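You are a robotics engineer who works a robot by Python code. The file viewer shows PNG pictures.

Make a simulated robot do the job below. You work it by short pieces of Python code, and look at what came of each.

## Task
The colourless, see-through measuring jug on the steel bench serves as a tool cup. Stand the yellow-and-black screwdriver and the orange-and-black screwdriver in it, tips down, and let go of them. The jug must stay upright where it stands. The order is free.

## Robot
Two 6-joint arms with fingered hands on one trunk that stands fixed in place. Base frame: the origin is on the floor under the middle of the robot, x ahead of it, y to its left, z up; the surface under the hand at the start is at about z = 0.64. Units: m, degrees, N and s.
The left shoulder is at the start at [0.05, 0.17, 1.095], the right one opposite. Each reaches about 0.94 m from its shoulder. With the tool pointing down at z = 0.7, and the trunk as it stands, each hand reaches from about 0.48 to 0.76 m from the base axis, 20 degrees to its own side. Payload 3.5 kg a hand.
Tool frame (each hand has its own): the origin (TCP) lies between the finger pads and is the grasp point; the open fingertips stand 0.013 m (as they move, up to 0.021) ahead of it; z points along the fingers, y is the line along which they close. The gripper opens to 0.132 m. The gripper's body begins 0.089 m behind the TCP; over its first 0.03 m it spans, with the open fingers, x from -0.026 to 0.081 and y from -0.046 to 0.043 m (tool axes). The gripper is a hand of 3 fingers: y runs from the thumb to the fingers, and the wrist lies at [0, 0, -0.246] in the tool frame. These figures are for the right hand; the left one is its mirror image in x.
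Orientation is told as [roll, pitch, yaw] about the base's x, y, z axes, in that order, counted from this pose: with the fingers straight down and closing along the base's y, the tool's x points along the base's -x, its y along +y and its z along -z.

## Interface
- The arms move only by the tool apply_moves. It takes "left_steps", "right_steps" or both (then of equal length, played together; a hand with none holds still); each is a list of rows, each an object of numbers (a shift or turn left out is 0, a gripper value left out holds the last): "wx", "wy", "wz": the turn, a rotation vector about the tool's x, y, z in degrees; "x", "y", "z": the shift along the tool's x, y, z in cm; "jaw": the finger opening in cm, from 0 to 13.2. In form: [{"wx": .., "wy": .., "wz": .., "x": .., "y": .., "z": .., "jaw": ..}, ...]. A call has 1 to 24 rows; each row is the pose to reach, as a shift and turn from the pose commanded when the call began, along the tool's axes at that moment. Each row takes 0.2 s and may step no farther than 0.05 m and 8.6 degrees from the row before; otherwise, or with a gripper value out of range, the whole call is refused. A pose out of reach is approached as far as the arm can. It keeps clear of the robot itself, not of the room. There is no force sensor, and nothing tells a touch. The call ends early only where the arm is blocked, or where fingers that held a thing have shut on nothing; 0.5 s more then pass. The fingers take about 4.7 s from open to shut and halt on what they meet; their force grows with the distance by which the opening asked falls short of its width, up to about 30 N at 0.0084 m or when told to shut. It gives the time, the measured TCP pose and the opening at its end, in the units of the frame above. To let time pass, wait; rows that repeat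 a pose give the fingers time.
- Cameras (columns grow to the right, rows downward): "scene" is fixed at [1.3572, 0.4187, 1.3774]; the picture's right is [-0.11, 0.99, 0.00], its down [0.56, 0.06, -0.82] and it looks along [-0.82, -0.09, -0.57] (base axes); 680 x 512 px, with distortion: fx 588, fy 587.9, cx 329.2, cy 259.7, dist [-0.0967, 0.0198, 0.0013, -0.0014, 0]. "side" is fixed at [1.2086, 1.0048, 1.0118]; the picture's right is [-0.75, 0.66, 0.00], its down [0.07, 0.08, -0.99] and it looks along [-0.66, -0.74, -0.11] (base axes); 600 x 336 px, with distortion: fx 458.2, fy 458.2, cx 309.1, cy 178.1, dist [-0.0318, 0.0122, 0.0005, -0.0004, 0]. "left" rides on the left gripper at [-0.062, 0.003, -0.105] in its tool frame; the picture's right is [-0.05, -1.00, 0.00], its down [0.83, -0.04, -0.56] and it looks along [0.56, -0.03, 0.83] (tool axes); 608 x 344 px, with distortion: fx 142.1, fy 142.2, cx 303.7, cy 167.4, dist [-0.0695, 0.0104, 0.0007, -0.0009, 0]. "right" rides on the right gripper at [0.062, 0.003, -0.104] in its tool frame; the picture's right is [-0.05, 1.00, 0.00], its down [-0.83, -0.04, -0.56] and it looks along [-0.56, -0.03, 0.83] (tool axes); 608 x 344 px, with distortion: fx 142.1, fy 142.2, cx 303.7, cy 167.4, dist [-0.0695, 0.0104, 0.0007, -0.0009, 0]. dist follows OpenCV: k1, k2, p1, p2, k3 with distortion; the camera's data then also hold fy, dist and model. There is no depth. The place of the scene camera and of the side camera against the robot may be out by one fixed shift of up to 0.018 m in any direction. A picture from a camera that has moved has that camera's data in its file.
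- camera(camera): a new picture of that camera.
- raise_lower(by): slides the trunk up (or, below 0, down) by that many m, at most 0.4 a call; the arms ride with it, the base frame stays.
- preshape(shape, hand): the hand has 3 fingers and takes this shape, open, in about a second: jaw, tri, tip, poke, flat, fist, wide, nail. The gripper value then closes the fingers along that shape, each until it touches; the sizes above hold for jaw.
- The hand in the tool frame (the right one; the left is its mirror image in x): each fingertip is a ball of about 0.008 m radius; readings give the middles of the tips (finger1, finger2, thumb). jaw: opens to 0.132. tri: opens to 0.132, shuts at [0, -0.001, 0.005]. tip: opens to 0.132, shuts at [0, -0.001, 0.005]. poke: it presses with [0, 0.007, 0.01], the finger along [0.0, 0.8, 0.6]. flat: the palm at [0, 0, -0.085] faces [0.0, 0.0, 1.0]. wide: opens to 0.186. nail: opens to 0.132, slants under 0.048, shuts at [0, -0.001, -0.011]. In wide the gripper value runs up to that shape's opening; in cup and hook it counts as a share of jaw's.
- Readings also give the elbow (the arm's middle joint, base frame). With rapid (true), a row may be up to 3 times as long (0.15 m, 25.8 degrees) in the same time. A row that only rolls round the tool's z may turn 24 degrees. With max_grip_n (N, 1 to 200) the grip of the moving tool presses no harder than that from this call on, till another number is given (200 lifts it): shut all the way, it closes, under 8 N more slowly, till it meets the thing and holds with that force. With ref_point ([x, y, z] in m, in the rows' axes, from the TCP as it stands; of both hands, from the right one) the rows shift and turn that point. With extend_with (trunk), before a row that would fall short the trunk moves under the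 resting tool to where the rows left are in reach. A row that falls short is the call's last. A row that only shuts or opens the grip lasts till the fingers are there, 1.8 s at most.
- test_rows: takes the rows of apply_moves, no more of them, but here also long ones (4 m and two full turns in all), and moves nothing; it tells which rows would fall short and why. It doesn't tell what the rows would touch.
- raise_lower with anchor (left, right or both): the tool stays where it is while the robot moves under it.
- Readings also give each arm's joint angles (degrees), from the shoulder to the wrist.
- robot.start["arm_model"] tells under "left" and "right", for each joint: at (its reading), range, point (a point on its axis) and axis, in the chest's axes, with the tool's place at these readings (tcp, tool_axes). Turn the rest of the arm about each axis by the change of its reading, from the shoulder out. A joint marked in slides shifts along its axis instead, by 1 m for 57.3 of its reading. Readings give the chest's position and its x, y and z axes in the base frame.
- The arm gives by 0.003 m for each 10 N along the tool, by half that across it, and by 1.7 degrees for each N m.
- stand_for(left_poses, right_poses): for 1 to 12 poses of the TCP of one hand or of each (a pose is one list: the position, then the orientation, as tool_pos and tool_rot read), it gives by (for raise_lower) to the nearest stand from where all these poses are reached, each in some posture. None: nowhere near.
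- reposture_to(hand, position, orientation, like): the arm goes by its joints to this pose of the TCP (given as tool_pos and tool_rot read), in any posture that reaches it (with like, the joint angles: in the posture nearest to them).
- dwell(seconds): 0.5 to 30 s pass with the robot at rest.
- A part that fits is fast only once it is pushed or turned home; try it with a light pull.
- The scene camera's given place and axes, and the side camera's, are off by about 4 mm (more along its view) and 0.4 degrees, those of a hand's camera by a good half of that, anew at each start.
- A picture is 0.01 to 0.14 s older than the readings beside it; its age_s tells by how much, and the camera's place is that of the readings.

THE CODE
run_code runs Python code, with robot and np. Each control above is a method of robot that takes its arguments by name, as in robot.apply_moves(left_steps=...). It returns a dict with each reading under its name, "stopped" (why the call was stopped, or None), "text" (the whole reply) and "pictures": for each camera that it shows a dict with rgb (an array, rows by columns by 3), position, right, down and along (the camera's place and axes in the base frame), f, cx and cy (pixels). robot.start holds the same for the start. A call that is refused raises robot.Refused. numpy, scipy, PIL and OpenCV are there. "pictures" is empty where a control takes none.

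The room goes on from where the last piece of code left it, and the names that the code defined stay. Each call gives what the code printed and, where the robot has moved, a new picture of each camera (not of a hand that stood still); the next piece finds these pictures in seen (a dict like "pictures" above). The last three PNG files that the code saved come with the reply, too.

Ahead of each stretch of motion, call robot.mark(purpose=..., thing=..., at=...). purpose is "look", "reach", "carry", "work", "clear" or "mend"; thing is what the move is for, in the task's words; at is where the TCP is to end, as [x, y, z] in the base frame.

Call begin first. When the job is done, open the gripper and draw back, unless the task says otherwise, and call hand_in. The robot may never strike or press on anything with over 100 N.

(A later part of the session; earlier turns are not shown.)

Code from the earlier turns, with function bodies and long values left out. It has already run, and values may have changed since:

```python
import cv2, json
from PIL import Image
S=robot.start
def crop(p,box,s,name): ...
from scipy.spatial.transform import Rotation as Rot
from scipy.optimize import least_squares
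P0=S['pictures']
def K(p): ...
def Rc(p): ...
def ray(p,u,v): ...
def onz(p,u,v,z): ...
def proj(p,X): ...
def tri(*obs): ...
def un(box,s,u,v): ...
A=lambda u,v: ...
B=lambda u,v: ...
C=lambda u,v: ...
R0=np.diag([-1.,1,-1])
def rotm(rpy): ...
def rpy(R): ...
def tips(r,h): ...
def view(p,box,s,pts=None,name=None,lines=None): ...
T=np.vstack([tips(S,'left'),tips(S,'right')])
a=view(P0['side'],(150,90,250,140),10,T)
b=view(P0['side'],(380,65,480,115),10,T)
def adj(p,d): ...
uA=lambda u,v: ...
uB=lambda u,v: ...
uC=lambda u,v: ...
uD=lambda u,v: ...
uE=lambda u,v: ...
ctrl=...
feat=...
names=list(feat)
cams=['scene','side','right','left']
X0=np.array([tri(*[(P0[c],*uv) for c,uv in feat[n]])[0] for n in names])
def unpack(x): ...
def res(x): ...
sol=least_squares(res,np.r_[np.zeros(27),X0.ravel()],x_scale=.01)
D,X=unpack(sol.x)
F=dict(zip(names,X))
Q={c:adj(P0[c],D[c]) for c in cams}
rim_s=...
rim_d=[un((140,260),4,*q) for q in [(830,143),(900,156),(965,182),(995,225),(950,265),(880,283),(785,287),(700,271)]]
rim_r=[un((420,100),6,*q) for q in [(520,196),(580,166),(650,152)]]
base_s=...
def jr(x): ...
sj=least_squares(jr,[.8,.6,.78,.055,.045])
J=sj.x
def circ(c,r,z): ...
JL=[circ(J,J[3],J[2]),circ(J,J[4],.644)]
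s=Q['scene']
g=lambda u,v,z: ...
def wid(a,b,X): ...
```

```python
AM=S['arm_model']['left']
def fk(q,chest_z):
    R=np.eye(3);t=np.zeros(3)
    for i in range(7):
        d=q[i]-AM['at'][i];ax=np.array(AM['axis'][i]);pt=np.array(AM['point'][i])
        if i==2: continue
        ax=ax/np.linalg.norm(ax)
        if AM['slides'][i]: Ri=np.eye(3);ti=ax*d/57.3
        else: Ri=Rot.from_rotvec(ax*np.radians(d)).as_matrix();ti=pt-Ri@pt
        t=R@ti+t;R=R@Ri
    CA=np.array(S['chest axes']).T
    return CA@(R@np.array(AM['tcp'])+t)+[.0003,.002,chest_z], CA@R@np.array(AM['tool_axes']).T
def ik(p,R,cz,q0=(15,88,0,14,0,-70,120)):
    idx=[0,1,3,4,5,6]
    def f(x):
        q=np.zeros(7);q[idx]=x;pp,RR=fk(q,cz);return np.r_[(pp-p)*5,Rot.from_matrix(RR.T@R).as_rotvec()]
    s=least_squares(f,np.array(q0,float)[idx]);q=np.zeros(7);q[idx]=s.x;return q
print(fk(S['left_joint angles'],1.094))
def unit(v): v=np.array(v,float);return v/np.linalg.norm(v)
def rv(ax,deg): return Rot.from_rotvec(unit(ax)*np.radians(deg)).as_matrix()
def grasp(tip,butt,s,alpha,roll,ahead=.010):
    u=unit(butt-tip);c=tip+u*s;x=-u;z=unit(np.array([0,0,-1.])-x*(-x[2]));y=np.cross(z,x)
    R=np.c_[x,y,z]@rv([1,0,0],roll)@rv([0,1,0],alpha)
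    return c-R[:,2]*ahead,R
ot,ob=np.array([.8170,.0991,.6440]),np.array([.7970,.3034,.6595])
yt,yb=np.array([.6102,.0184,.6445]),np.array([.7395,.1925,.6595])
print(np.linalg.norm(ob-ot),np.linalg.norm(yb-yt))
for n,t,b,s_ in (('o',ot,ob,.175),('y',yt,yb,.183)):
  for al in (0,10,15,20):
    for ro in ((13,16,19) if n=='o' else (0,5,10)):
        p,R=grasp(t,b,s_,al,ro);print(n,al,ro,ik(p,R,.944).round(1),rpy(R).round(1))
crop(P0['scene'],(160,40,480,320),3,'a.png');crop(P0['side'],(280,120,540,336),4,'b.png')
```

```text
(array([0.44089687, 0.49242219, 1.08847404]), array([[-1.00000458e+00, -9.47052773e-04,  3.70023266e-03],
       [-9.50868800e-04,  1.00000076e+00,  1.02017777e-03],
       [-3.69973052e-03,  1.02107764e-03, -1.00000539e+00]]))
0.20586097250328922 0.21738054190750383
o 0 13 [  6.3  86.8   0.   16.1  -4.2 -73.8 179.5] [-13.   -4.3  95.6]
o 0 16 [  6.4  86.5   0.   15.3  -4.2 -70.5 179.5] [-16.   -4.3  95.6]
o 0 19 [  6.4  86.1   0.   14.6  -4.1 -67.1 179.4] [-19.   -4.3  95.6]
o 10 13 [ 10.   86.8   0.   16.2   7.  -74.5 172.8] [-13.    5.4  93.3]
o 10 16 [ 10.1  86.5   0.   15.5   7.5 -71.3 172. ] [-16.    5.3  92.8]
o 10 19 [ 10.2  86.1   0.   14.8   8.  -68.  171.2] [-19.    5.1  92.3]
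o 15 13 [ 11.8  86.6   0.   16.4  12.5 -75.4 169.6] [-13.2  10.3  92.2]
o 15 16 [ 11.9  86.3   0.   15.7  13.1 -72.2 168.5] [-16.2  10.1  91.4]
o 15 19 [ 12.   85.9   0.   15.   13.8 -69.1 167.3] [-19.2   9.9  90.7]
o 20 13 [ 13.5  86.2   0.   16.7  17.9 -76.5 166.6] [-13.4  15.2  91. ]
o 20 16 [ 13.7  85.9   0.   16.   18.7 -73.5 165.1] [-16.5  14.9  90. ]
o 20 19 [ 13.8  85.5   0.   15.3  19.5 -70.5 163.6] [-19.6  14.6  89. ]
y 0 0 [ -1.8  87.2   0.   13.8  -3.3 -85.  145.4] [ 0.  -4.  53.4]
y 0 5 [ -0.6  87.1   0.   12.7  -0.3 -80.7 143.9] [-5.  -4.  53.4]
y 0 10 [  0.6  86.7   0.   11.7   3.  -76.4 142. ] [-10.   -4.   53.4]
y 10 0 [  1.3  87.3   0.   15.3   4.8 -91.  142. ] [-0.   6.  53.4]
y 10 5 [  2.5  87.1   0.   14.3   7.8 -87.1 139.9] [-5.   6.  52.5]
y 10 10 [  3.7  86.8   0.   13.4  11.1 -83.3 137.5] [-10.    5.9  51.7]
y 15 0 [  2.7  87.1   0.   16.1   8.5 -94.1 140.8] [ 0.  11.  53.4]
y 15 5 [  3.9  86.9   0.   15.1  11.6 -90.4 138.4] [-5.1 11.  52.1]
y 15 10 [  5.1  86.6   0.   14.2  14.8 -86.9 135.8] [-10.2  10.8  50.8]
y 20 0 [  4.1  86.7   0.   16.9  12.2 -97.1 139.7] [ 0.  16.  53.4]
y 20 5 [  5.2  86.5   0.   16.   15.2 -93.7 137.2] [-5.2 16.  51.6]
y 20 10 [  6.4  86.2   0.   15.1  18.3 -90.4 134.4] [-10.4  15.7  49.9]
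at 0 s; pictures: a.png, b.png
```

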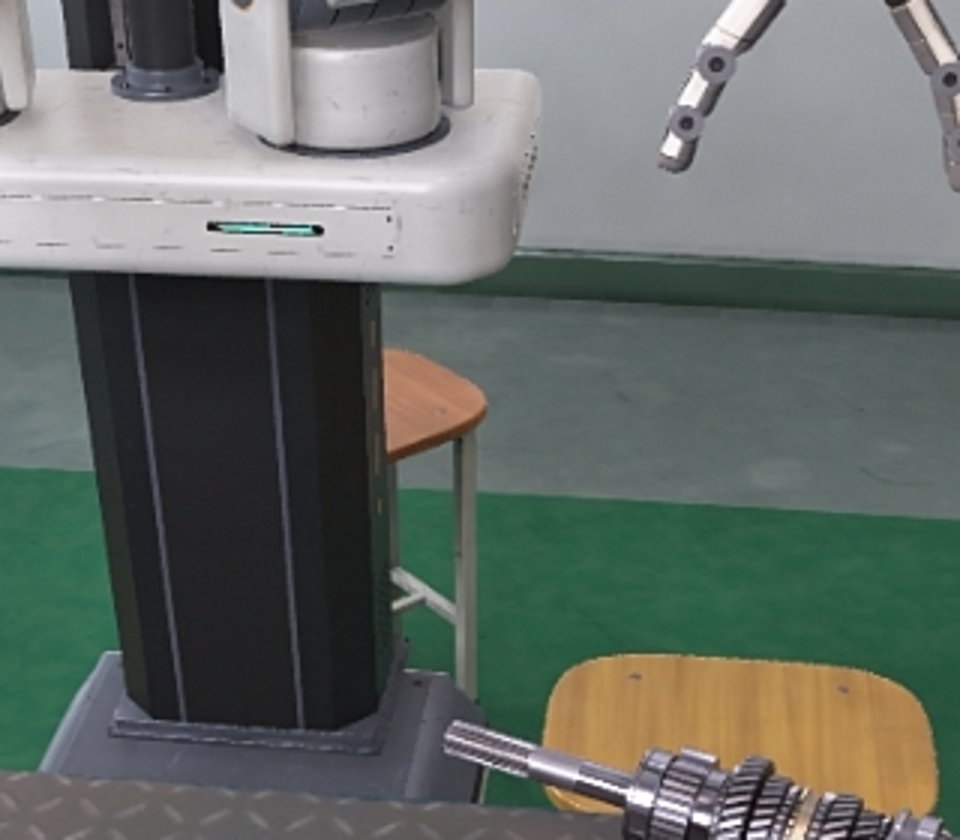

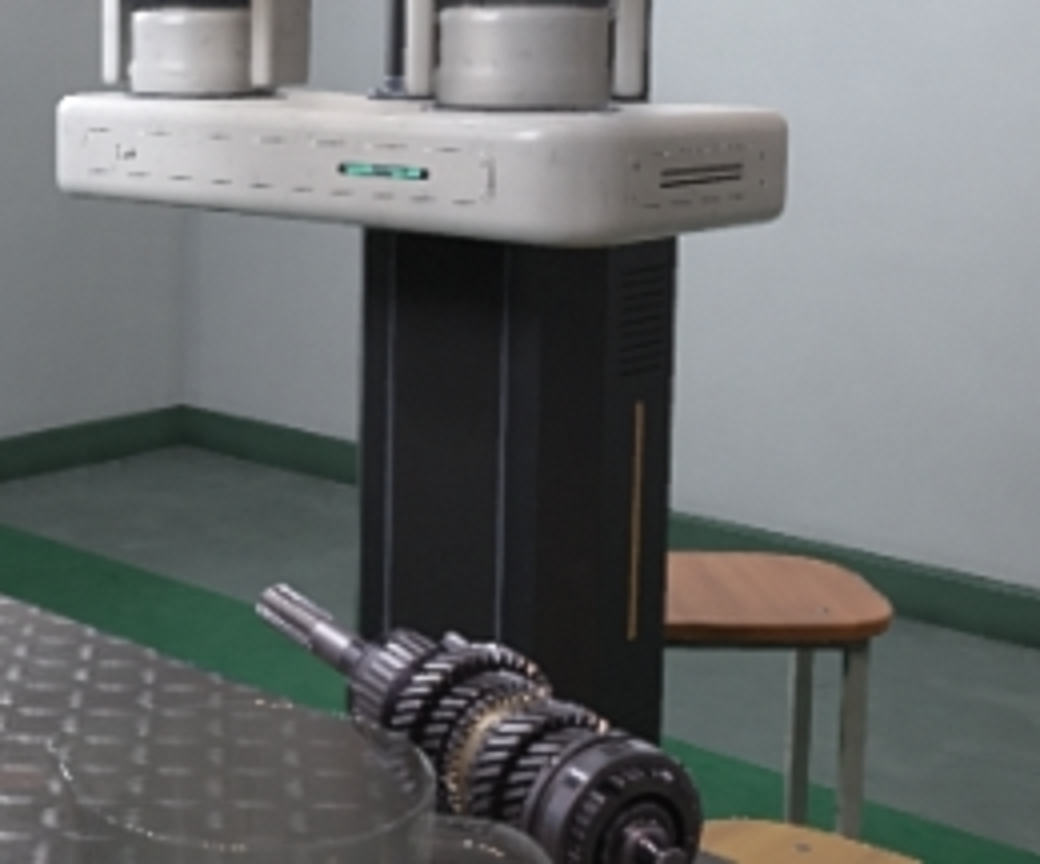

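```python
print('stool',tri((Q['scene'],*un((160,40),3,441,411)),(Q['side'],*un((280,120),4,827,610))))
print('stool2',tri((Q['scene'],*un((160,40),3,843,689)),(Q['side'],*un((280,120),4,803,848))),tri((Q['scene'],*un((160,40),3,635,677)),(Q['side'],*un((280,120),4,803,848))))
print('chest',tri((Q['scene'],*un((160,40),3,470,283)),(Q['side'],*un((280,120),4,585,246))))
print('gear',tri((Q['scene'],309,286),(Q['side'],346,270)),onz(Q['scene'],420,320,.685),onz(Q['scene'],620,408,.64))
print('ycap',tri((Q['scene'],*un((120,320),5,492,418)),(Q['side'],*un((140,260),4,305,171))))
def place(sg,alpha,az,lean,ldir,tipoff,ahead=.010,ztip=.646):
    d=np.array([np.cos(np.radians(ldir)),np.sin(np.radians(ldir)),0])
    u=d*np.sin(np.radians(lean))+np.array([0,0,1])*np.cos(np.radians(lean))
    tip=np.array([J[0],J[1],ztip])+(d*tipoff if np.isscalar(tipoff) else np.r_[tipoff,0])
    a=np.array([np.cos(np.radians(az)),np.sin(np.radians(az)),0]);a[2]=-(a@u)/u[2];z=unit(a);x=-u
    R=np.c_[x,np.cross(z,x),z]@rv([0,1,0],alpha)
    return tip+u*sg-R[:,2]*ahead,R,tip,u
for az,ld in [(70,-20),(60,-25),(55,-20),(0,90),(0,120),(5,140),(10,150),(20,130),(30,130),(30,210),(40,200),(50,200),(55,235),(60,240),(50,230),(65,245)]:
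    p,R,tip,u=place(.18,15,az,17,ld,-.006);print(az,ld,ik(p,R,.954,(20,85,0,13,-60 if az>35 else 60,-40,150 if az>35 else 30)).round(1),p.round(3),R[:,2].round(2))
```

```text
stool (array([-0.4981,  0.1576,  0.4528]), [0.0011, 0.0011])
stool2 (array([0.2874, 0.5563, 0.6084]), [0.0267, 0.0267]) (array([0.0198, 0.4069, 0.4512]), [0.0, 0.0])
chest (array([0.11  , 0.2686, 0.8705]), [0.0039, 0.0039])
gear (array([0.4525, 0.2929, 0.6953]), [0.0002, 0.0002]) [0.51843748 0.50648997 0.685     ] [0.65918699 0.84506809 0.64      ]
ycap (array([0.7289, 0.1802, 0.656 ]), [0.0001, 0.0001])
70 -20 [ 14.1  84.3   0.   18.3 -76.7 -60.  160.7] [0.828 0.58  0.821] [ 0.26  0.93 -0.25]
60 -25 [ 15.9  84.6   0.   16.2 -73.6 -48.8 155.6] [0.825 0.577 0.821] [ 0.41  0.87 -0.27]
55 -20 [ 17.7  85.6   0.   15.6 -66.9 -43.2 148.5] [0.825 0.581 0.821] [ 0.48  0.81 -0.32]
0 90 [ 45.6  84.    0.   16.3  76.3 -49.9  21.8] [0.777 0.653 0.821] [ 0.97 -0.08 -0.25]
0 120 [ 46.9  80.7   0.   15.   90.2 -50.3   7.3] [0.753 0.647 0.819] [ 0.99 -0.07 -0.1 ]
5 140 [ 45.7  78.9   0.   13.1  98.  -44.2  -1.8] [0.741 0.635 0.819] [ 1.    0.03 -0.04]
10 150 [ 43.9  78.1   0.   11.9 103.1 -37.8  -7.1] [0.736 0.628 0.818] [ 0.99  0.13 -0.03]
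20 130 [ 40.9  80.8   0.   11.5  89.7 -24.7  12.4] [0.747 0.639 0.82 ] [ 0.95  0.27 -0.15]
30 130 [ 36.9  81.8   0.   10.7  73.3 -11.6  31.9] [0.748 0.637 0.82 ] [ 0.88  0.42 -0.2 ]
30 210 [30.8 75.3  0.   8.7 -2.7 16.8 92.6] [0.737 0.577 0.818] [0.87 0.5  0.03]
40 200 [  27.7   75.7    0.     8.8 -144.2  -18.7  241. ] [0.735 0.583 0.818] [0.78 0.62 0.02]
50 200 [  23.7   76.5    0.     9.5 -117.4  -27.5  218.4] [0.736 0.582 0.818] [ 0.67  0.74 -0.  ]
55 235 [  18.3   76.2    0.    10.9 -110.6  -39.7  204.5] [0.754 0.559 0.818] [0.57 0.82 0.03]
60 240 [  16.4   76.6    0.    11.9 -106.3  -45.9  200.9] [0.758 0.557 0.818] [0.5  0.87 0.03]
50 230 [  20.4   75.9    0.    10.1 -116.5  -33.4  209.7] [0.75  0.562 0.818] [0.64 0.77 0.03]
65 245 [  14.7   77.     0.    13.  -103.   -52.1  198.2] [0.762 0.554 0.818] [0.42 0.91 0.03]
at 0 s; pictures: none, as the robot has not moved
```

```python
from scipy.special import comb
def bez(C,t):
    C=np.array(C,float);n=len(C)-1;return sum(comb(n,i)*t**i*(1-t)**(n-i)*C[i] for i in range(n+1))
def bezR(Rs,t):
    Rs=list(Rs)
    while len(Rs)>1: Rs=[a@Rot.from_rotvec(Rot.from_matrix(a.T@b).as_rotvec()*t).as_matrix() for a,b in zip(Rs,Rs[1:])]
    return Rs[0]
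def path(Ps,Rs,vmax=.04,wmax=7.5,nmin=3,ramp=.3):
    ts=np.linspace(0,1,101);P=[bez(Ps,t) for t in ts];RR=[bezR(Rs,t) for t in ts]
    c=np.r_[0,np.cumsum([max(np.linalg.norm(P[i+1]-P[i])/vmax,np.degrees(Rot.from_matrix(RR[i].T@RR[i+1]).magnitude())/wmax,1e-6) for i in range(100)])]
    tt=np.linspace(0,1,401);v=np.clip(np.minimum(tt,1-tt)/ramp,0,1)*.85+.15;e=np.r_[0,np.cumsum((v[1:]+v[:-1])/2)]/400
    n=max(nmin,int(np.ceil(c[-1]/e[-1])));k=np.interp(np.interp(np.arange(1,n+1)/n,tt,e/e[-1])*c[-1],c,ts)
    return [(bez(Ps,t),bezR(Rs,t)) for t in k]
def rows(poses,base,jaw=None):
    p0,Rb=base;out=[]
    for i,(p,R) in enumerate(poses):
        d=Rb.T@(p-p0)*100;w=np.degrees(Rot.from_matrix(Rb.T@R).as_rotvec())
        r=dict(zip(['x','y','z','wx','wy','wz'],[round(float(a),3) for a in np.r_[d,w]]))
        if jaw is not None: r['jaw']=float(jaw if np.isscalar(jaw) else jaw[i])
        out.append(r)
    return out
def pose(r): return np.array(r['left_tool_pos']),rotm(r['left_tool_rot'])
def check(poses,cz,q0,every=1):
    q=np.array(q0,float)
    for i,(p,R) in enumerate(poses):
        q=ik(p,R,cz,q)
        if i%every==0 or i==len(poses)-1: print(i,p.round(3),q.round(1))
    return q
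def show(r):
    for k in ('stopped','t','left_tool_pos','left_tool_rot','left_gripper_width','left_fingertips','left_joint angles','chest position','right_tool_pos'): print(k,r.get(k))
def go(poses,jaw=None,**kw):
    global cmd,last
    last=robot.apply_moves(left_steps=rows(poses,cmd,jaw),**kw);cmd=poses[-1];show(last)
    p,R=pose(last);print('err',(p-cmd[0]).round(4),np.degrees(Rot.from_matrix(R@cmd[1].T).as_rotvec()).round(2));return last
yb=yt+unit(np.array([.7295,.1805,.658])-yt)*.213
pg,Rg=grasp(yt,yb,.179,15,4,.008)
pre=pg-Rg[:,2]*.06
ps,Rs_=pose(S);ps=ps-[0,0,.16]
pl=path([ps,ps+[.12,-.1,-.04],pre-Rg[:,2]*.09+[0,.02,0],pre],[Rs_,Rs_,Rg,Rg])
check(pl,.934,S['left_joint angles'])
print(robot.stand_for(left_poses=[list(pg)+list(rpy(Rg))])['text'])
```

```text
0 [0.45  0.487 0.925] [ 3.830e+01  1.149e+02  0.000e+00  8.100e+00  1.000e-01 -1.148e+02
  5.180e+01]
1 [0.461 0.477 0.921] [ 3.670e+01  1.144e+02  0.000e+00  8.200e+00  1.000e-01 -1.143e+02
  5.380e+01]
2 [0.477 0.463 0.915] [  34.4  113.7    0.     8.4    0.2 -113.8   56.9]
3 [0.497 0.445 0.908] [  31.6  112.6    0.     8.6    0.3 -113.1   61.4]
4 [0.521 0.423 0.898] [  28.4  111.3    0.     9.1    0.6 -112.4   67.6]
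5 [0.547 0.398 0.887] [  24.9  109.7    0.     9.7    1.1 -111.5   75.1]
6 [0.572 0.372 0.875] [  21.8  108.1    0.    10.3    1.9 -110.7   83. ]
7 [0.597 0.346 0.862] [  18.9  106.4    0.    11.1    2.8 -109.7   91.1]
8 [0.621 0.32  0.848] [  16.2  104.6    0.    11.9    4.  -108.7   99.4]
9 [0.644 0.294 0.833] [  13.7  102.9    0.    12.7    5.3 -107.4  107.8]
10 [0.666 0.267 0.817] [  11.4  101.     0.    13.5    6.8 -105.8  116. ]
11 [0.686 0.241 0.798] [   9.3   99.1    0.    14.3    8.2 -104.   123.9]
12 [0.702 0.218 0.779] [   7.6   97.3    0.    14.9    9.5 -102.1  130.5]
13 [0.713 0.2   0.76 ] [   6.2   95.6    0.    15.2   10.3 -100.2  135.2]
14 [0.718 0.187 0.744] [  5.3  94.2   0.   15.4  10.8 -98.6 137.9]
15 [0.72  0.179 0.731] [  4.7  93.1   0.   15.4  11.  -97.4 139.2]
16 [0.72  0.176 0.723] [  4.4  92.4   0.   15.4  11.1 -96.7 139.5]
by: None
at 0 s; pictures: scene, side
```

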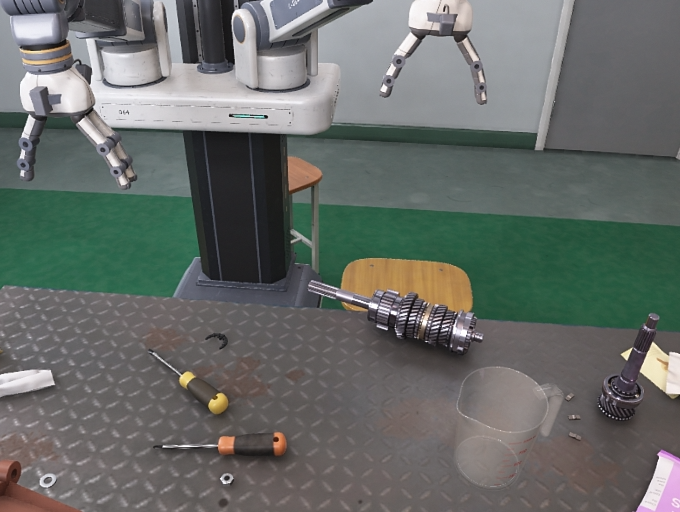

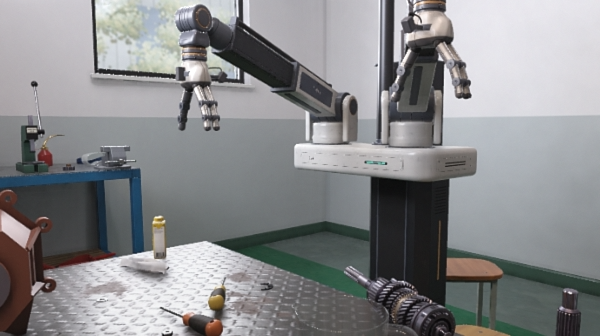

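```python
np.set_printoptions(suppress=True,linewidth=160)
def sf(*PR): return robot.stand_for(left_poses=[[float(a) for a in list(p)+list(rpy(R))] for p,R in PR])['text']
for al,ro in [(0,0),(10,0),(10,5),(15,8),(15,12),(20,12)]:
    g_=grasp(yt,yb,.179,al,ro,.008);print('y',al,ro,ik(*g_,.934).round(1),sf(g_))
for al,ro in [(14,16),(14,18),(14,20),(14,24),(20,24)]:
    g_=grasp(ot,ob,.173,al,ro,.008);print('o',al,ro,ik(*g_,.934).round(1),sf(g_))
for g_ in [(pg,Rg),grasp(ot,ob,.173,14,16,.008)]:
    print(robot.test_rows(left_steps=rows([(g_[0]+[0,0,.16]-g_[1][:,2]*.06,g_[1]),(g_[0]+[0,0,.16],g_[1])],pose(S)))['text'])
```

```text
y 0 0 [ -2.   87.9   0.   13.6  -3.2 -85.7 145.8] by: -0.2
y 10 0 [  1.1  87.9   0.   15.1   4.9 -91.6 142.5] by: None
y 10 5 [  2.2  87.7   0.   14.1   7.9 -87.8 140.5] by: None
y 15 8 [  4.4  87.3   0.   14.4  13.6 -88.8 137.5] by: None
y 15 12 [  5.3  87.    0.   13.7  16.3 -86.  135.3] by: -0.2
y 20 12 [  6.6  86.7   0.   14.6  19.7 -89.6 133.9] by: None
o 14 16 [ 11.4  87.    0.   15.7  11.9 -72.6 169.5] by: None
o 14 18 [ 11.4  86.7   0.   15.2  12.3 -70.5 168.8] by: None
o 14 20 [ 11.5  86.5   0.   14.8  12.8 -68.3 168. ] by: None
o 14 24 [ 11.7  85.8   0.   13.9  13.9 -64.  166.3] by: -0.2
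o 20 24 [ 13.9  85.4   0.   14.3  21.1 -65.9 161.2] by: None
every row is in reach
left fingertips at the last pose, as now bent (base frame): [[0.663, 0.216, 0.813], [0.649, 0.197, 0.818], [0.775, 0.118, 0.827]]
every row is in reach
left fingertips at the last pose, as now bent (base frame): [[0.727, 0.278, 0.799], [0.728, 0.254, 0.803], [0.87, 0.277, 0.843]]
at 0 s; pictures: scene, side
```

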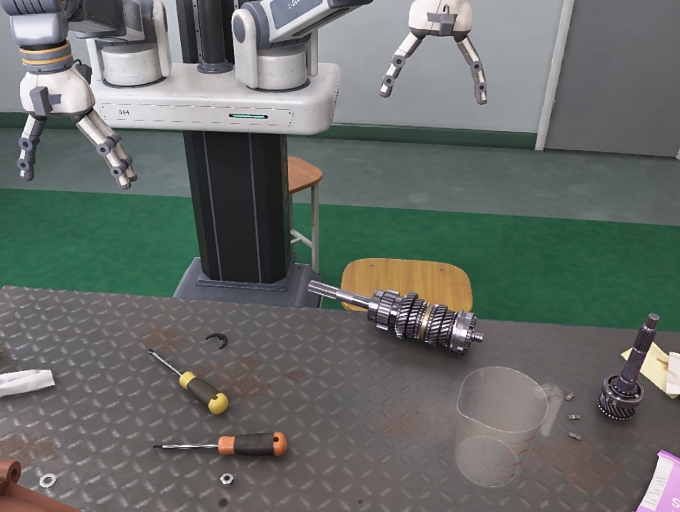

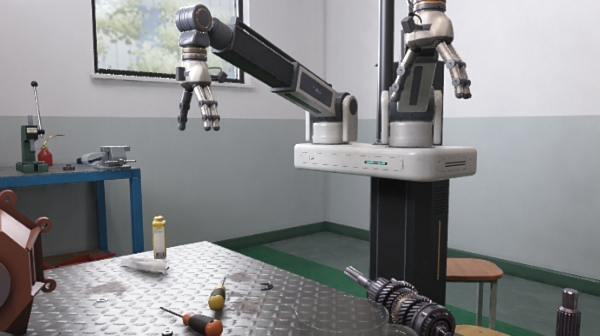

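```python
def handpts(w,tz=.011):
    out=[]
    for x0,sg in ((-.012,1),(.012,1),(0,-1)):
        ch=np.array([[x0,sg*(w/2+.008),tz],[x0,sg*(w/2+.012),tz-.02],[x0,sg*(w/2+.018),tz-.05],[x0,sg*.034,-.09]]);rr=[.008,.0125,.014,.015]
        for i in range(3):
            for t in np.linspace(0,1,6): out.append(np.r_[ch[i]*(1-t)+ch[i+1]*t,rr[i]*(1-t)+rr[i+1]*t])
    for z in (-.11,-.13):
        for y in (-.02,0,.02): out.append([0,y,z,.03])
    for z in (-.17,-.2,-.246): out.append([0,0,z,.045])
    return np.array(out)
def sdpts(tip,u,L):
    ss=np.linspace(0,L-.017,60);n=L/2
    r=np.where(ss<n+.005,.003,np.interp(ss,[n,n+.024,n+.055,L],[.014,.0135,.017,.0175]))
    return np.c_[tip+np.outer(ss,u),r]
def jugd(X):
    rho=np.linalg.norm(X[:,:2]-J[:2],axis=1);a=np.array([J[4],.644]);b=np.array([J[3],J[2]]);q=np.c_[rho,X[:,2]]
    t=np.clip((q-a)@(b-a)/((b-a)@(b-a)),0,1);return (np.linalg.norm(q-a-np.outer(t,b-a),axis=1)-X[:,3]-.001).min()
def world(H,p,R): return np.c_[p+H[:,:3]@R.T,H[:,3]]
def dd(A_,B_): return (np.linalg.norm(A_[:,None,:3]-B_[None,:,:3],axis=2)-A_[:,None,3]-B_[None,:,3]).min()
for sg,L,al,az,ld in [(.179,.213,12,30,-15),(.179,.213,12,40,-15),(.179,.213,12,30,100),(.179,.213,12,35,80),(.173,.206,14,30,-15),(.173,.206,14,30,100)]:
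  print('--',sg,al,az,ld)
  for off in (0,-.01,-.02,-.03):
    for lean in np.arange(10,35,.25):
        p,R,tip,u=place(sg,al,az,lean,ld,off,.008)
        if jugd(sdpts(tip,u,L))<.003: break
    print(off,lean,round(jugd(world(handpts(.034),p,R)),4),round(jugd(world(handpts(.052),p,R)),4),ik(p,R,.914,(30,85,0,13,0,-25,90)).round(1))
```

```text
-- 0.179 12 30 -15
0 15.75 0.0223 0.024 [ 26.8  90.3   0.   13.6 -13.  -24.   92.4]
-0.01 19.25 0.0182 0.02 [ 26.6  90.9   0.   13.9 -13.  -27.1  89.9]
-0.02 22.5 0.0136 0.0156 [ 26.5  91.3   0.   14.1 -12.8 -30.   87.4]
-0.03 25.75 0.0085 0.0108 [ 26.4  91.7   0.   14.4 -12.6 -32.8  85. ]
-- 0.179 12 40 -15
0 15.75 0.0223 0.0243 [ 23.1  89.5   0.   13.9 -42.1 -28.1 122.3]
-0.01 19.25 0.0181 0.0204 [ 23.   89.9   0.   14.2 -39.9 -30.3 117.4]
-0.02 22.5 0.0134 0.0159 [ 22.9  90.3   0.   14.4 -37.9 -32.4 113. ]
-0.03 25.75 0.0083 0.0112 [ 22.8  90.6   0.   14.6 -36.2 -34.4 108.8]
-- 0.179 12 30 100
0 15.75 0.0107 0.0145 [ 36.1  88.    0.   12.2  30.4 -17.7  73.5]
-0.01 19.25 0.0066 0.0109 [ 36.3  88.2   0.   12.3  30.8 -19.2  76.3]
-0.02 22.5 0.002 0.0071 [ 36.5  88.2   0.   12.4  31.  -20.5  79.1]
-0.03 25.75 -0.0028 0.0039 [ 36.7  88.3   0.   12.5  31.2 -21.9  82. ]
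-- 0.179 12 35 80
0 15.75 0.0107 0.0127 [ 33.   90.3   0.   13.4   1.2 -23.3 100.5]
-0.01 19.25 0.0066 0.0089 [ 33.3  90.9   0.   13.7   2.7 -26.4 101.5]
-0.02 22.5 0.0021 0.0047 [ 33.4  91.3   0.   13.9   3.7 -29.2 102.9]
-0.03 25.75 -0.0029 0.0003 [ 33.5  91.8   0.   14.2   4.5 -32.1 104.4]
-- 0.173 14 30 -15
0 15.5 0.0163 0.0182 [ 26.8  90.4   0.   13.7 -12.7 -25.9  92.3]
-0.01 19.0 0.0122 0.0143 [ 26.6  91.    0.   14.  -12.9 -29.1  89.9]
-0.02 22.5 0.0076 0.01 [ 26.4  91.5   0.   14.3 -13.  -32.1  87.6]
-0.03 25.75 0.0025 0.0054 [ 26.3  91.9   0.   14.6 -13.  -35.   85.3]
-- 0.173 14 30 100
0 15.5 0.0048 0.0095 [ 36.   88.2   0.   12.3  28.3 -19.6  75.3]
-0.01 19.0 0.0008 0.0063 [ 36.3  88.4   0.   12.4  29.2 -21.2  77.6]
-0.02 22.5 -0.0033 0.0037 [ 36.6  88.4   0.   12.6  29.9 -22.7  80.1]
-0.03 25.75 -0.0068 0.0016 [ 36.7  88.5   0.   12.7  30.4 -24.   82.7]
at 0 s; pictures: none, as the robot has not moved
```

```python
pg,Rg=grasp(yt,yb,.180,12,2,.008)
pre=pg-Rg[:,2]*.055
robot.mark(purpose='reach',thing='yellow-and-black screwdriver',at=[float(a) for a in pg])
r=robot.raise_lower(by=-.18);show(r)
cmd=pose(r);ps,Rs_=cmd
pl=path([ps,ps+[.12,-.1,-.03],pre-Rg[:,2]*.08+[0,.02,0],pre],[Rs_,Rs_,Rg,Rg])
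jw=np.linspace(13.2,5.6,len(pl)+1)[1:]
t=robot.test_rows(left_steps=rows(pl,cmd,jw))['text'];print(len(pl),t)
if t.startswith('every row'): go(pl,jw)
```

```text
stopped None
t 2.8
left_tool_pos [0.4422, 0.4922, 0.907]
left_tool_rot [0.0, -0.1, 0.0]
left_gripper_width 0.1317
left_fingertips [[-0.0117, 0.0736, 0.0048], [0.0115, 0.0736, 0.0045], [-0.0008, -0.0754, 0.0042]]
left_joint angles [39.4, 115.4, 0.0, 8.1, 0.1, -115.2, 50.7]
chest position [0.0012, 0.001, 0.9147]
right_tool_pos [0.6696, -0.0002, 0.8494]
17 every row is in reach
left fingertips at the last pose, as now bent (base frame): [[0.668, 0.224, 0.711], [0.654, 0.205, 0.715], [0.781, 0.126, 0.719]]
stopped None
t 7.3
left_tool_pos [0.7204, 0.1715, 0.7204]
left_tool_rot [-2.1, 8.1, 53.3]
left_gripper_width 0.0557
left_fingertips [[-0.0117, 0.0355, 0.0052], [0.0123, 0.0354, 0.0052], [-0.0001, -0.0367, 0.0037]]
left_joint angles [2.8, 94.2, 0.0, 15.2, 7.5, -97.6, 141.6]
chest position [0.0014, 0.0006, 0.9146]
right_tool_pos [0.6694, -0.0007, 0.849]
err [ 0.0002 -0.      0.0015] [-0.01 -0.1   0.08]
at 7 s; pictures: scene, right, left, side
```

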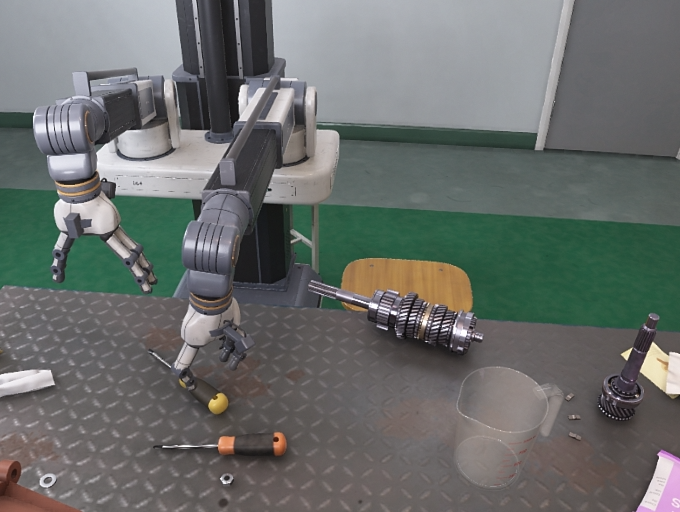

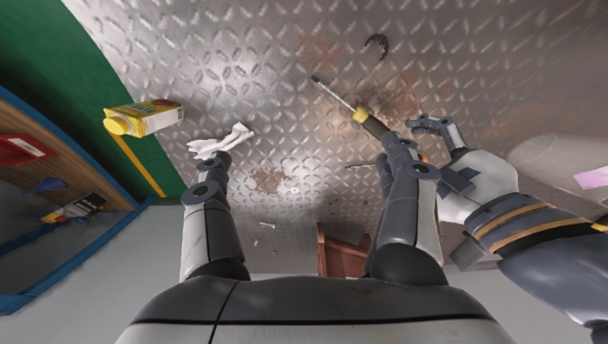

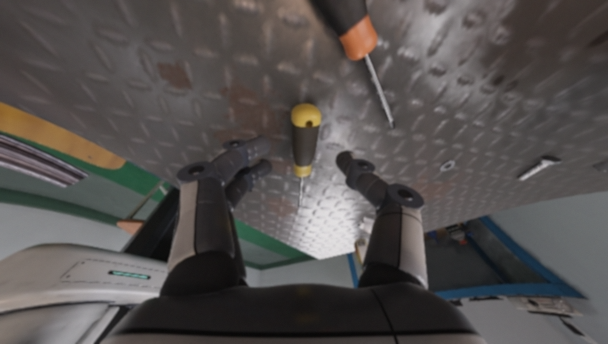

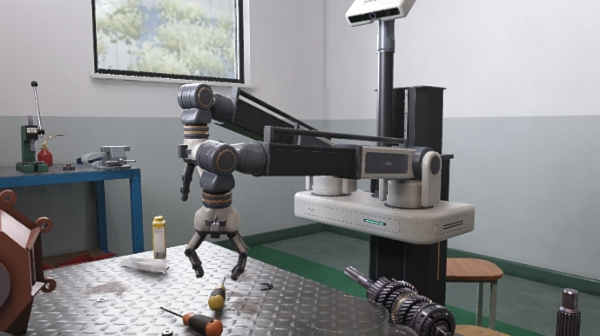

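```python
def cal(sn): return {c:(adj(p,D[c]) if c in('scene','side') else p) for c,p in sn.items()}
P1=cal(seen);r1=last
def outline(p,tip,u,L):
    n=L/2;ss=np.array([0,n-.002,n,n+.024,n+.055,L-.012,L-.004,L]);rr=np.array([.003,.003,.014,.013,.017,.0175,.014,.006])
    c=tip+np.outer(ss,u);v=unit(np.cross(u,c[-3]-p['position']));return np.vstack([c+np.outer(rr,v),(c-np.outer(rr,v))[::-1]])
yu=unit(yb-yt);ou=unit(ob-ot)
def ov(p,box,s,name,r): view(p,box,s,np.vstack([tips(r,'left'),F['yhole'],F['ohole'],F['washer']]),name,[outline(p,yt,yu,.213),outline(p,ot,ou,.206)])
ov(P1['left'],(220,10,460,220),4,'a.png',last);ov(P1['side'],(150,230,280,336),8,'b.png',last);ov(P1['scene'],(140,300,300,470),6,'c.png',last)
```

```text
at 7 s; pictures: a.png, b.png, c.png
```

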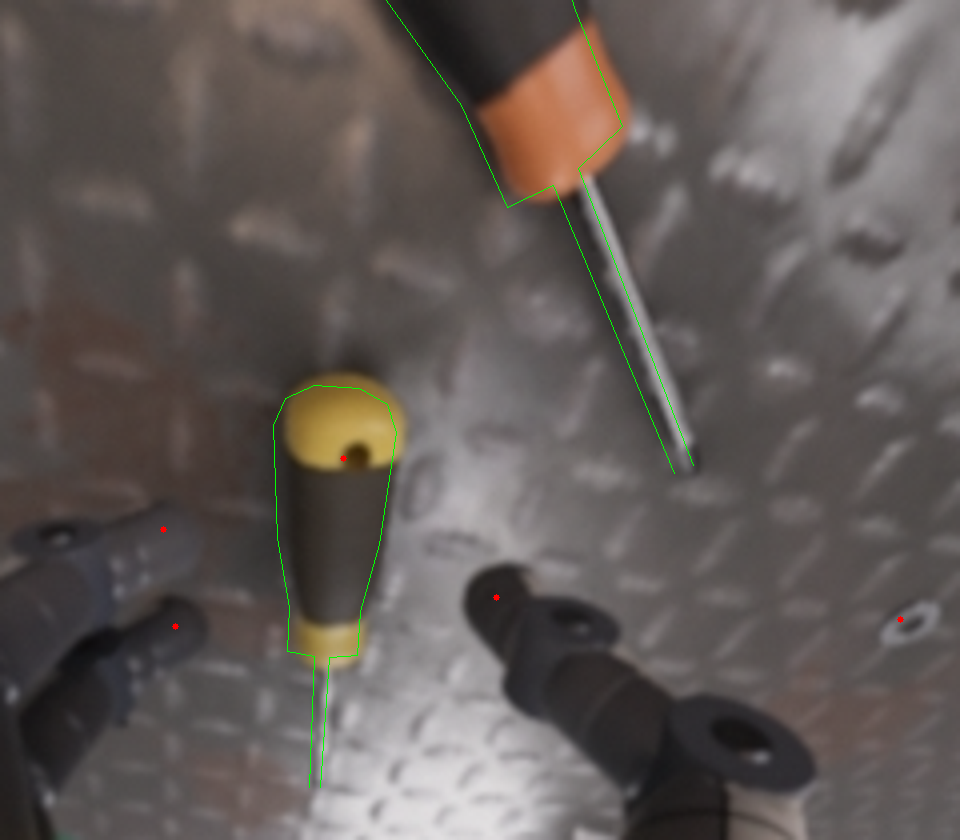

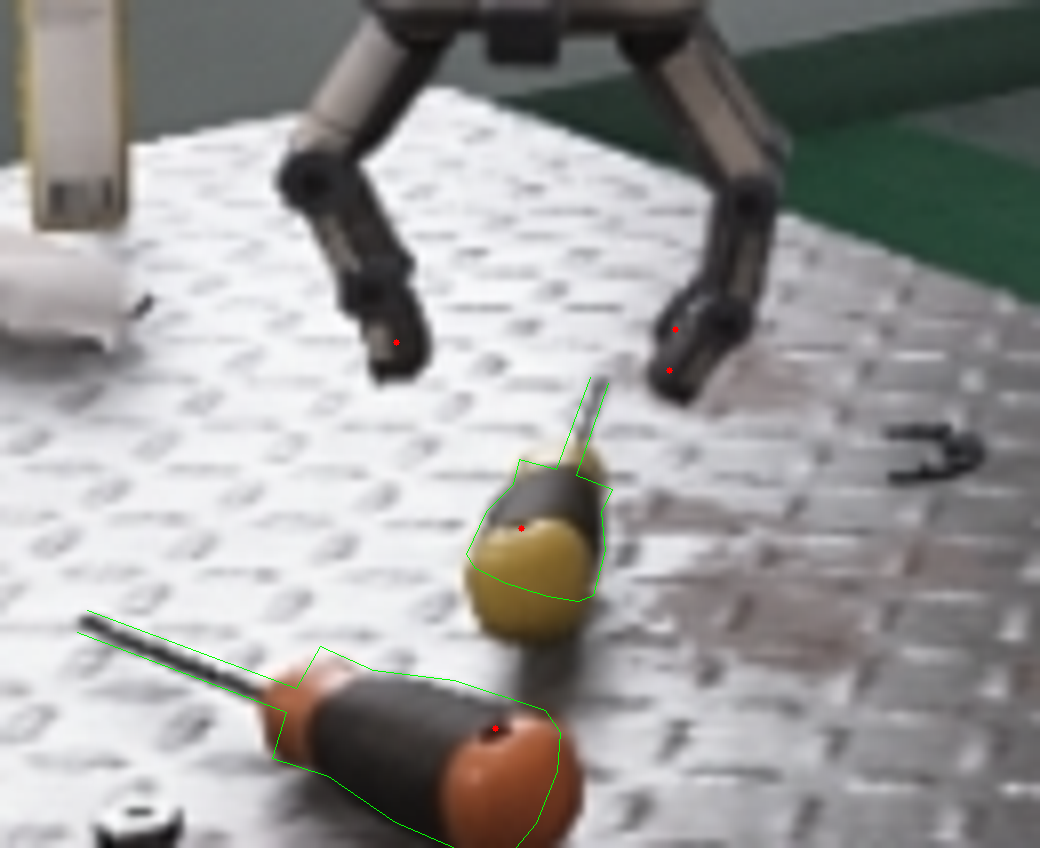

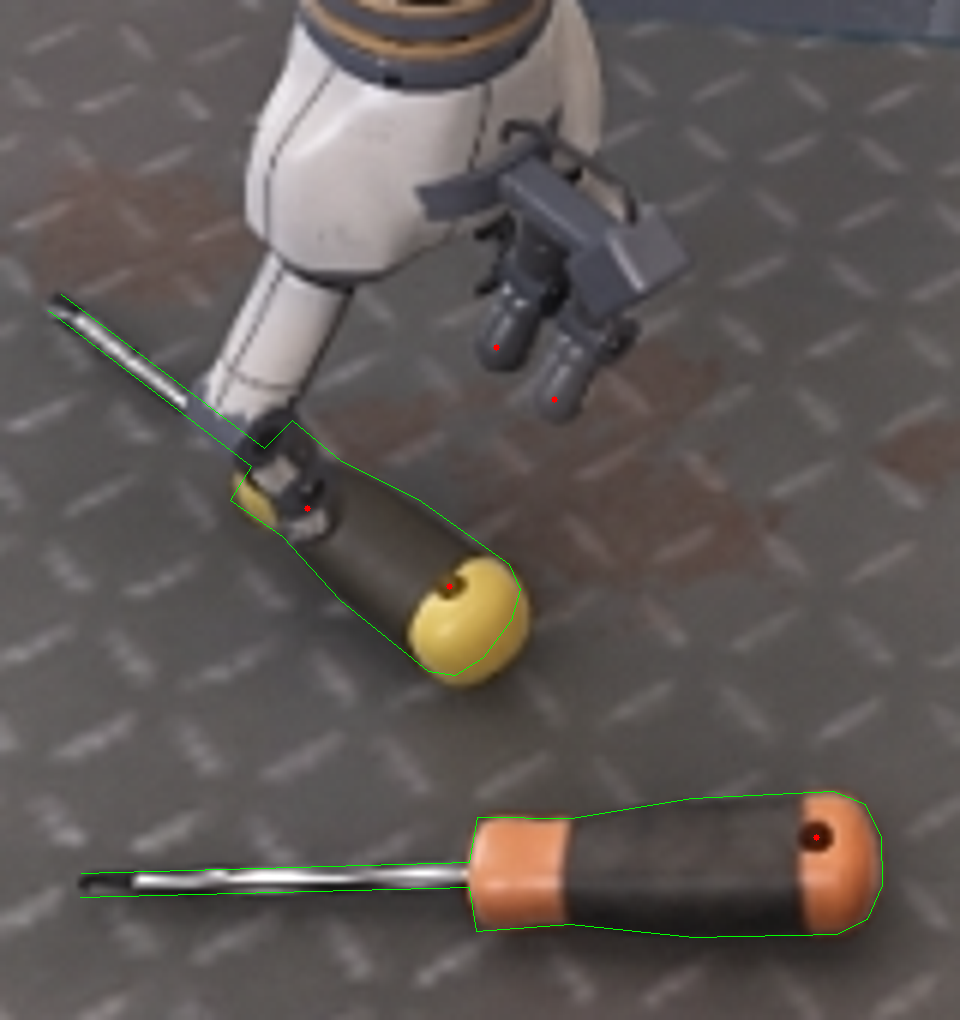

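```python
cmd=(cmd[0]+[0,0,.001],cmd[1])
pg,Rg=grasp(yt,yb,.180,12,2,.0025);pg=pg-Rg[:,1]*.001
robot.mark(purpose='reach',thing='yellow-and-black screwdriver',at=[float(a) for a in pg])
pl=path([cmd[0],pg],[cmd[1],Rg],vmax=.02)
jw=list(np.linspace(5.6,4.8,len(pl)+1)[1:])+[0]
go(pl+[pl[-1]],jw,max_grip_n=25)
P2=cal(last['pictures']) if last['pictures'] else None
print(last['pictures'].keys())
```

```text
stopped None
t 10.2
left_tool_pos [0.7178, 0.1625, 0.6608]
left_tool_rot [-2.1, 8.1, 53.3]
left_gripper_width 0.0303
left_fingertips [[-0.0117, 0.0214, 0.0046], [0.0121, 0.0222, 0.0048], [0.0001, -0.0207, 0.003]]
left_joint angles [2.1, 89.2, 0.0, 14.9, 7.4, -92.6, 141.5]
chest position [0.0014, 0.0006, 0.9146]
right_tool_pos [0.6695, -0.0007, 0.849]
err [ 0.0002 -0.0003  0.0017] [-0.01 -0.1   0.08]
dict_keys([])
at 10 s; pictures: scene, left, side
```

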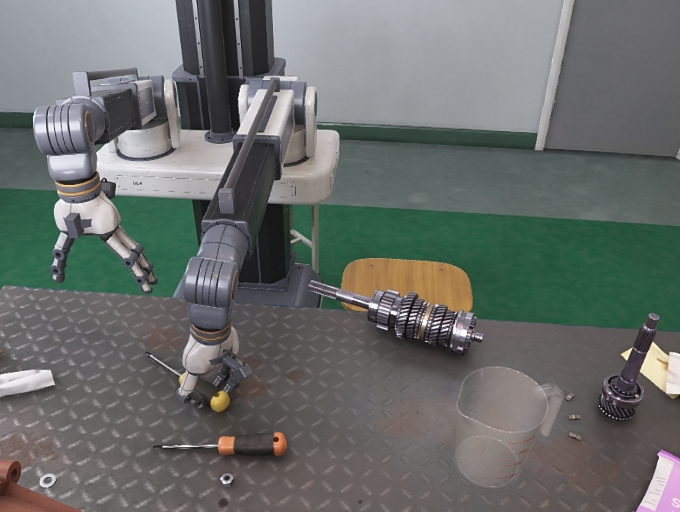

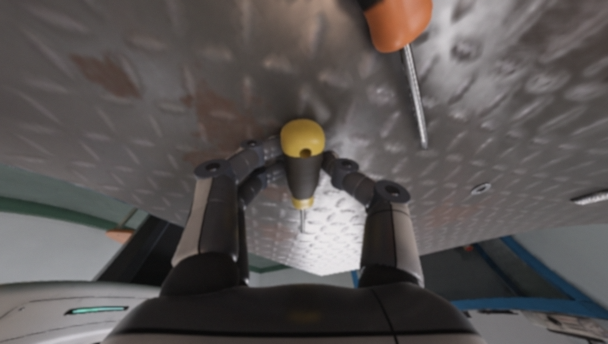

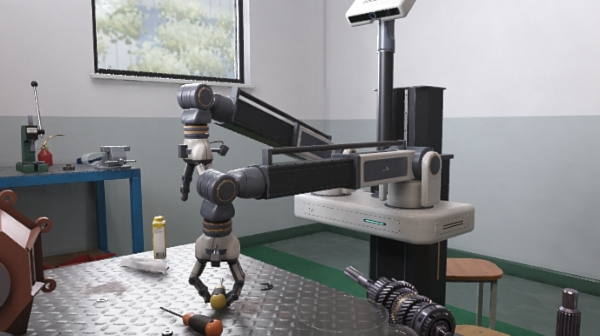

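```python
P2=cal(seen);r2=last
ov(P2['left'],(220,90,400,250),6,'a.png',last);ov(P2['side'],(150,230,280,336),8,'b.png',last);ov(P2['scene'],(130,320,270,440),7,'c.png',last)
```

```text
at 10 s; pictures: a.png, b.png, c.png
```

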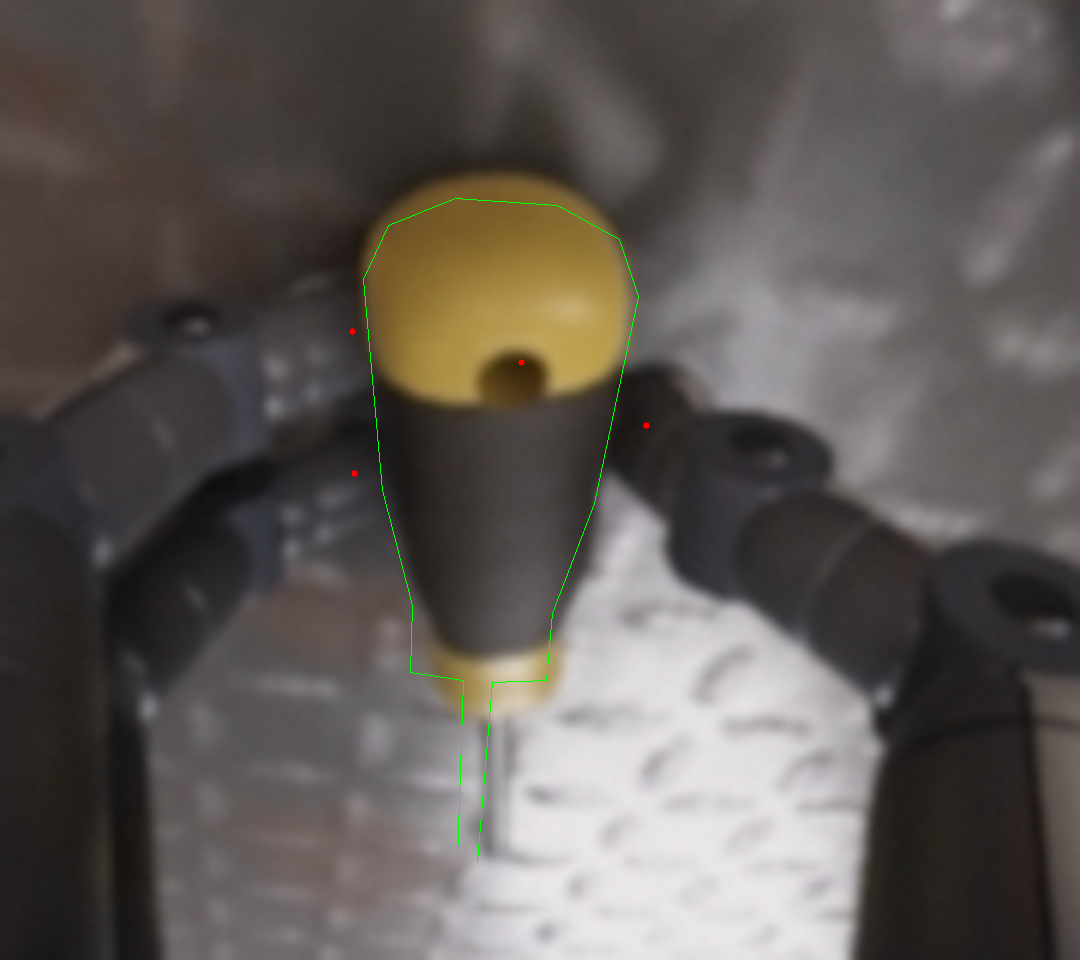

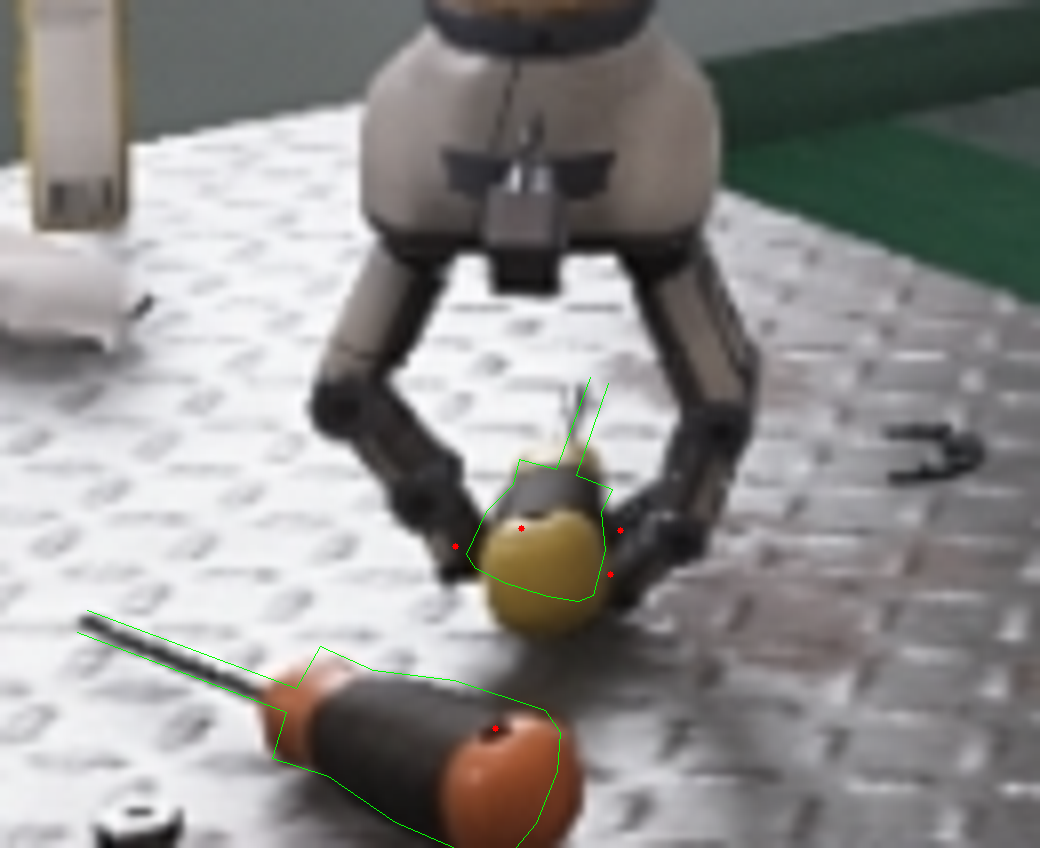

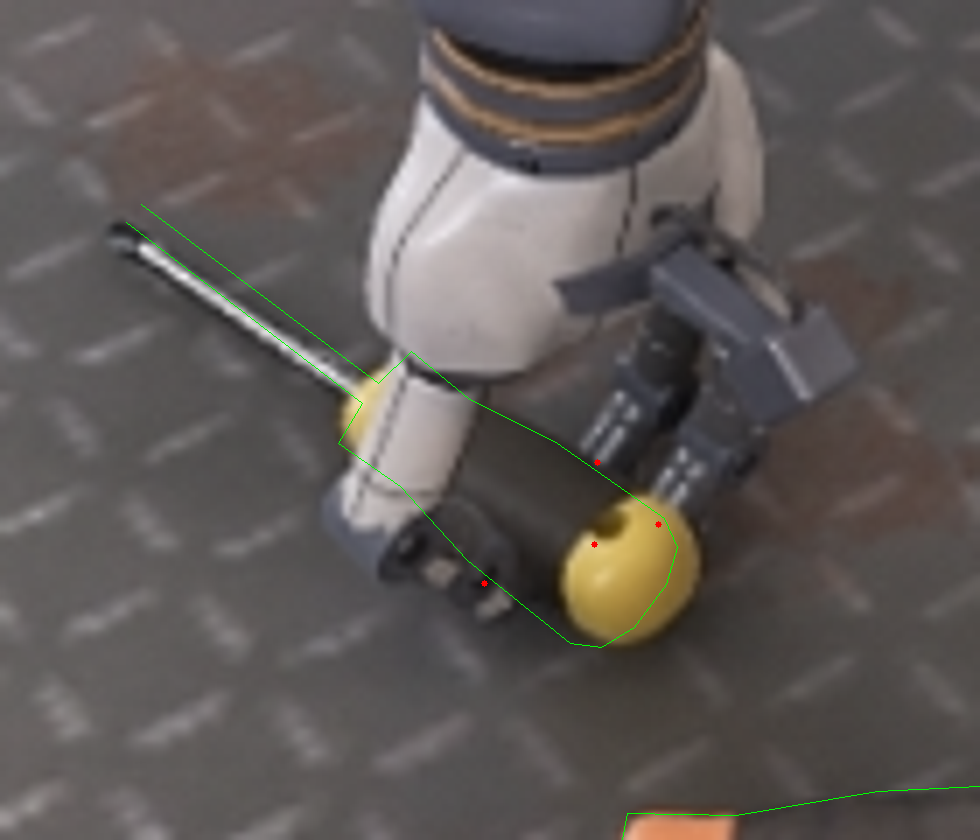

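```python
def handpts(w,tz=.005):
    out=[]
    for x0,sg in ((-.012,1),(.012,1),(0,-1)):
        ch=np.array([[x0,sg*(w/2+.008),tz],[x0,sg*(w*.4+.022),-.011],[x0,sg*(w*.3+.041),-.04],[x0,sg*.03,-.088]]);rr=[.009,.012,.013,.013]
        for i in range(3):
            for t in np.linspace(0,1,6): out.append(np.r_[ch[i]*(1-t)+ch[i+1]*t,rr[i]*(1-t)+rr[i+1]*t])
    for z in (-.11,-.13):
        for y in (-.02,0,.02): out.append([0,y,z,.03])
    for z in (-.17,-.2,-.246): out.append([0,0,z,.045])
    return np.array(out)
def place2(tipT,uT,az,lean,ldir,tipoff,ztip=.646):
    d=np.array([np.cos(np.radians(ldir)),np.sin(np.radians(ldir)),0])
    u=d*np.sin(np.radians(lean))+np.array([0,0,1])*np.cos(np.radians(lean))
    tip=np.array([J[0],J[1],ztip])+(d*tipoff if np.isscalar(tipoff) else np.r_[tipoff,0])
    a=np.array([np.cos(np.radians(az)),np.sin(np.radians(az)),0]);a[2]=-(a@u)/u[2];z=unit(a)
    zT=unit(np.array([0,0,1])-uT*uT[2]);R=np.c_[u,np.cross(z,u),z]@np.c_[uT,np.cross(zT,uT),zT].T
    return tip-R@tipT,R,tip,u
p,R=pose(last);cmd=(cmd[0]+[0,0,.0012],cmd[1])
tp=onz(P2['scene'],*un((130,320),7,113,230),.6445);cp=tri((P2['scene'],*un((130,320),7,631,568)),(P2['side'],*un((150,230),8,547,573))))[0]
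tipT=R.T@(tp-p);uT=R.T@unit(cp-tp);print(tipT,uT,cp)
for az,ld in [(30,100),(25,105),(30,115),(35,85)]:
  for off in (0,-.005,-.01):
    for lean in np.arange(10,35,.25):
        p,R,tip,u=place2(tipT,uT,az,lean,ld,off)
        if jugd(sdpts(tip,u,.213))<.003: break
    print(az,ld,off,lean,round(jugd(world(handpts(.03),p,R)),4),round(jugd(world(handpts(.056),p,R)),4),ik(p,R,.914,(30,85,0,13,0,-25,90)).round(1))
pa,Ra,_,_=place2(tipT,uT,30,12,100,-.005,ztip=.812)
Rm=bezR([cmd[1],Ra],.7)
pl=path([cmd[0],cmd[0]+[0,.01,.17],pa+[-.02,-.2,.04],pa],[cmd[1],cmd[1],Rm,Ra],vmax=.042)
check(pl,.9146,last['left_joint angles'])
RH=world(handpts(.132),np.array(last['right_tool_pos']),rotm(last['right_tool_rot']))
for p,R in pl:
    sp=sdpts(p+R@tipT,R@uT,.213);print((p+R@tipT).round(3),round(jugd(sp),3),round(dd(np.vstack([sp,world(handpts(.03),p,R)]),RH),3))
print(robot.test_rows(left_steps=rows(pl,cmd))['text'])
```

```text
Traceback (most recent call last):
  File "code15", line 20
    tp=onz(P2['scene'],*un((130,320),7,113,230),.6445);cp=tri((P2['scene'],*un((130,320),7,631,568)),(P2['side'],*un((150,230),8,547,573))))[0]
                                                                                                                                           ^
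SyntaxError: unmatched ')'
at 10 s; pictures: none, as the robot has not moved
```

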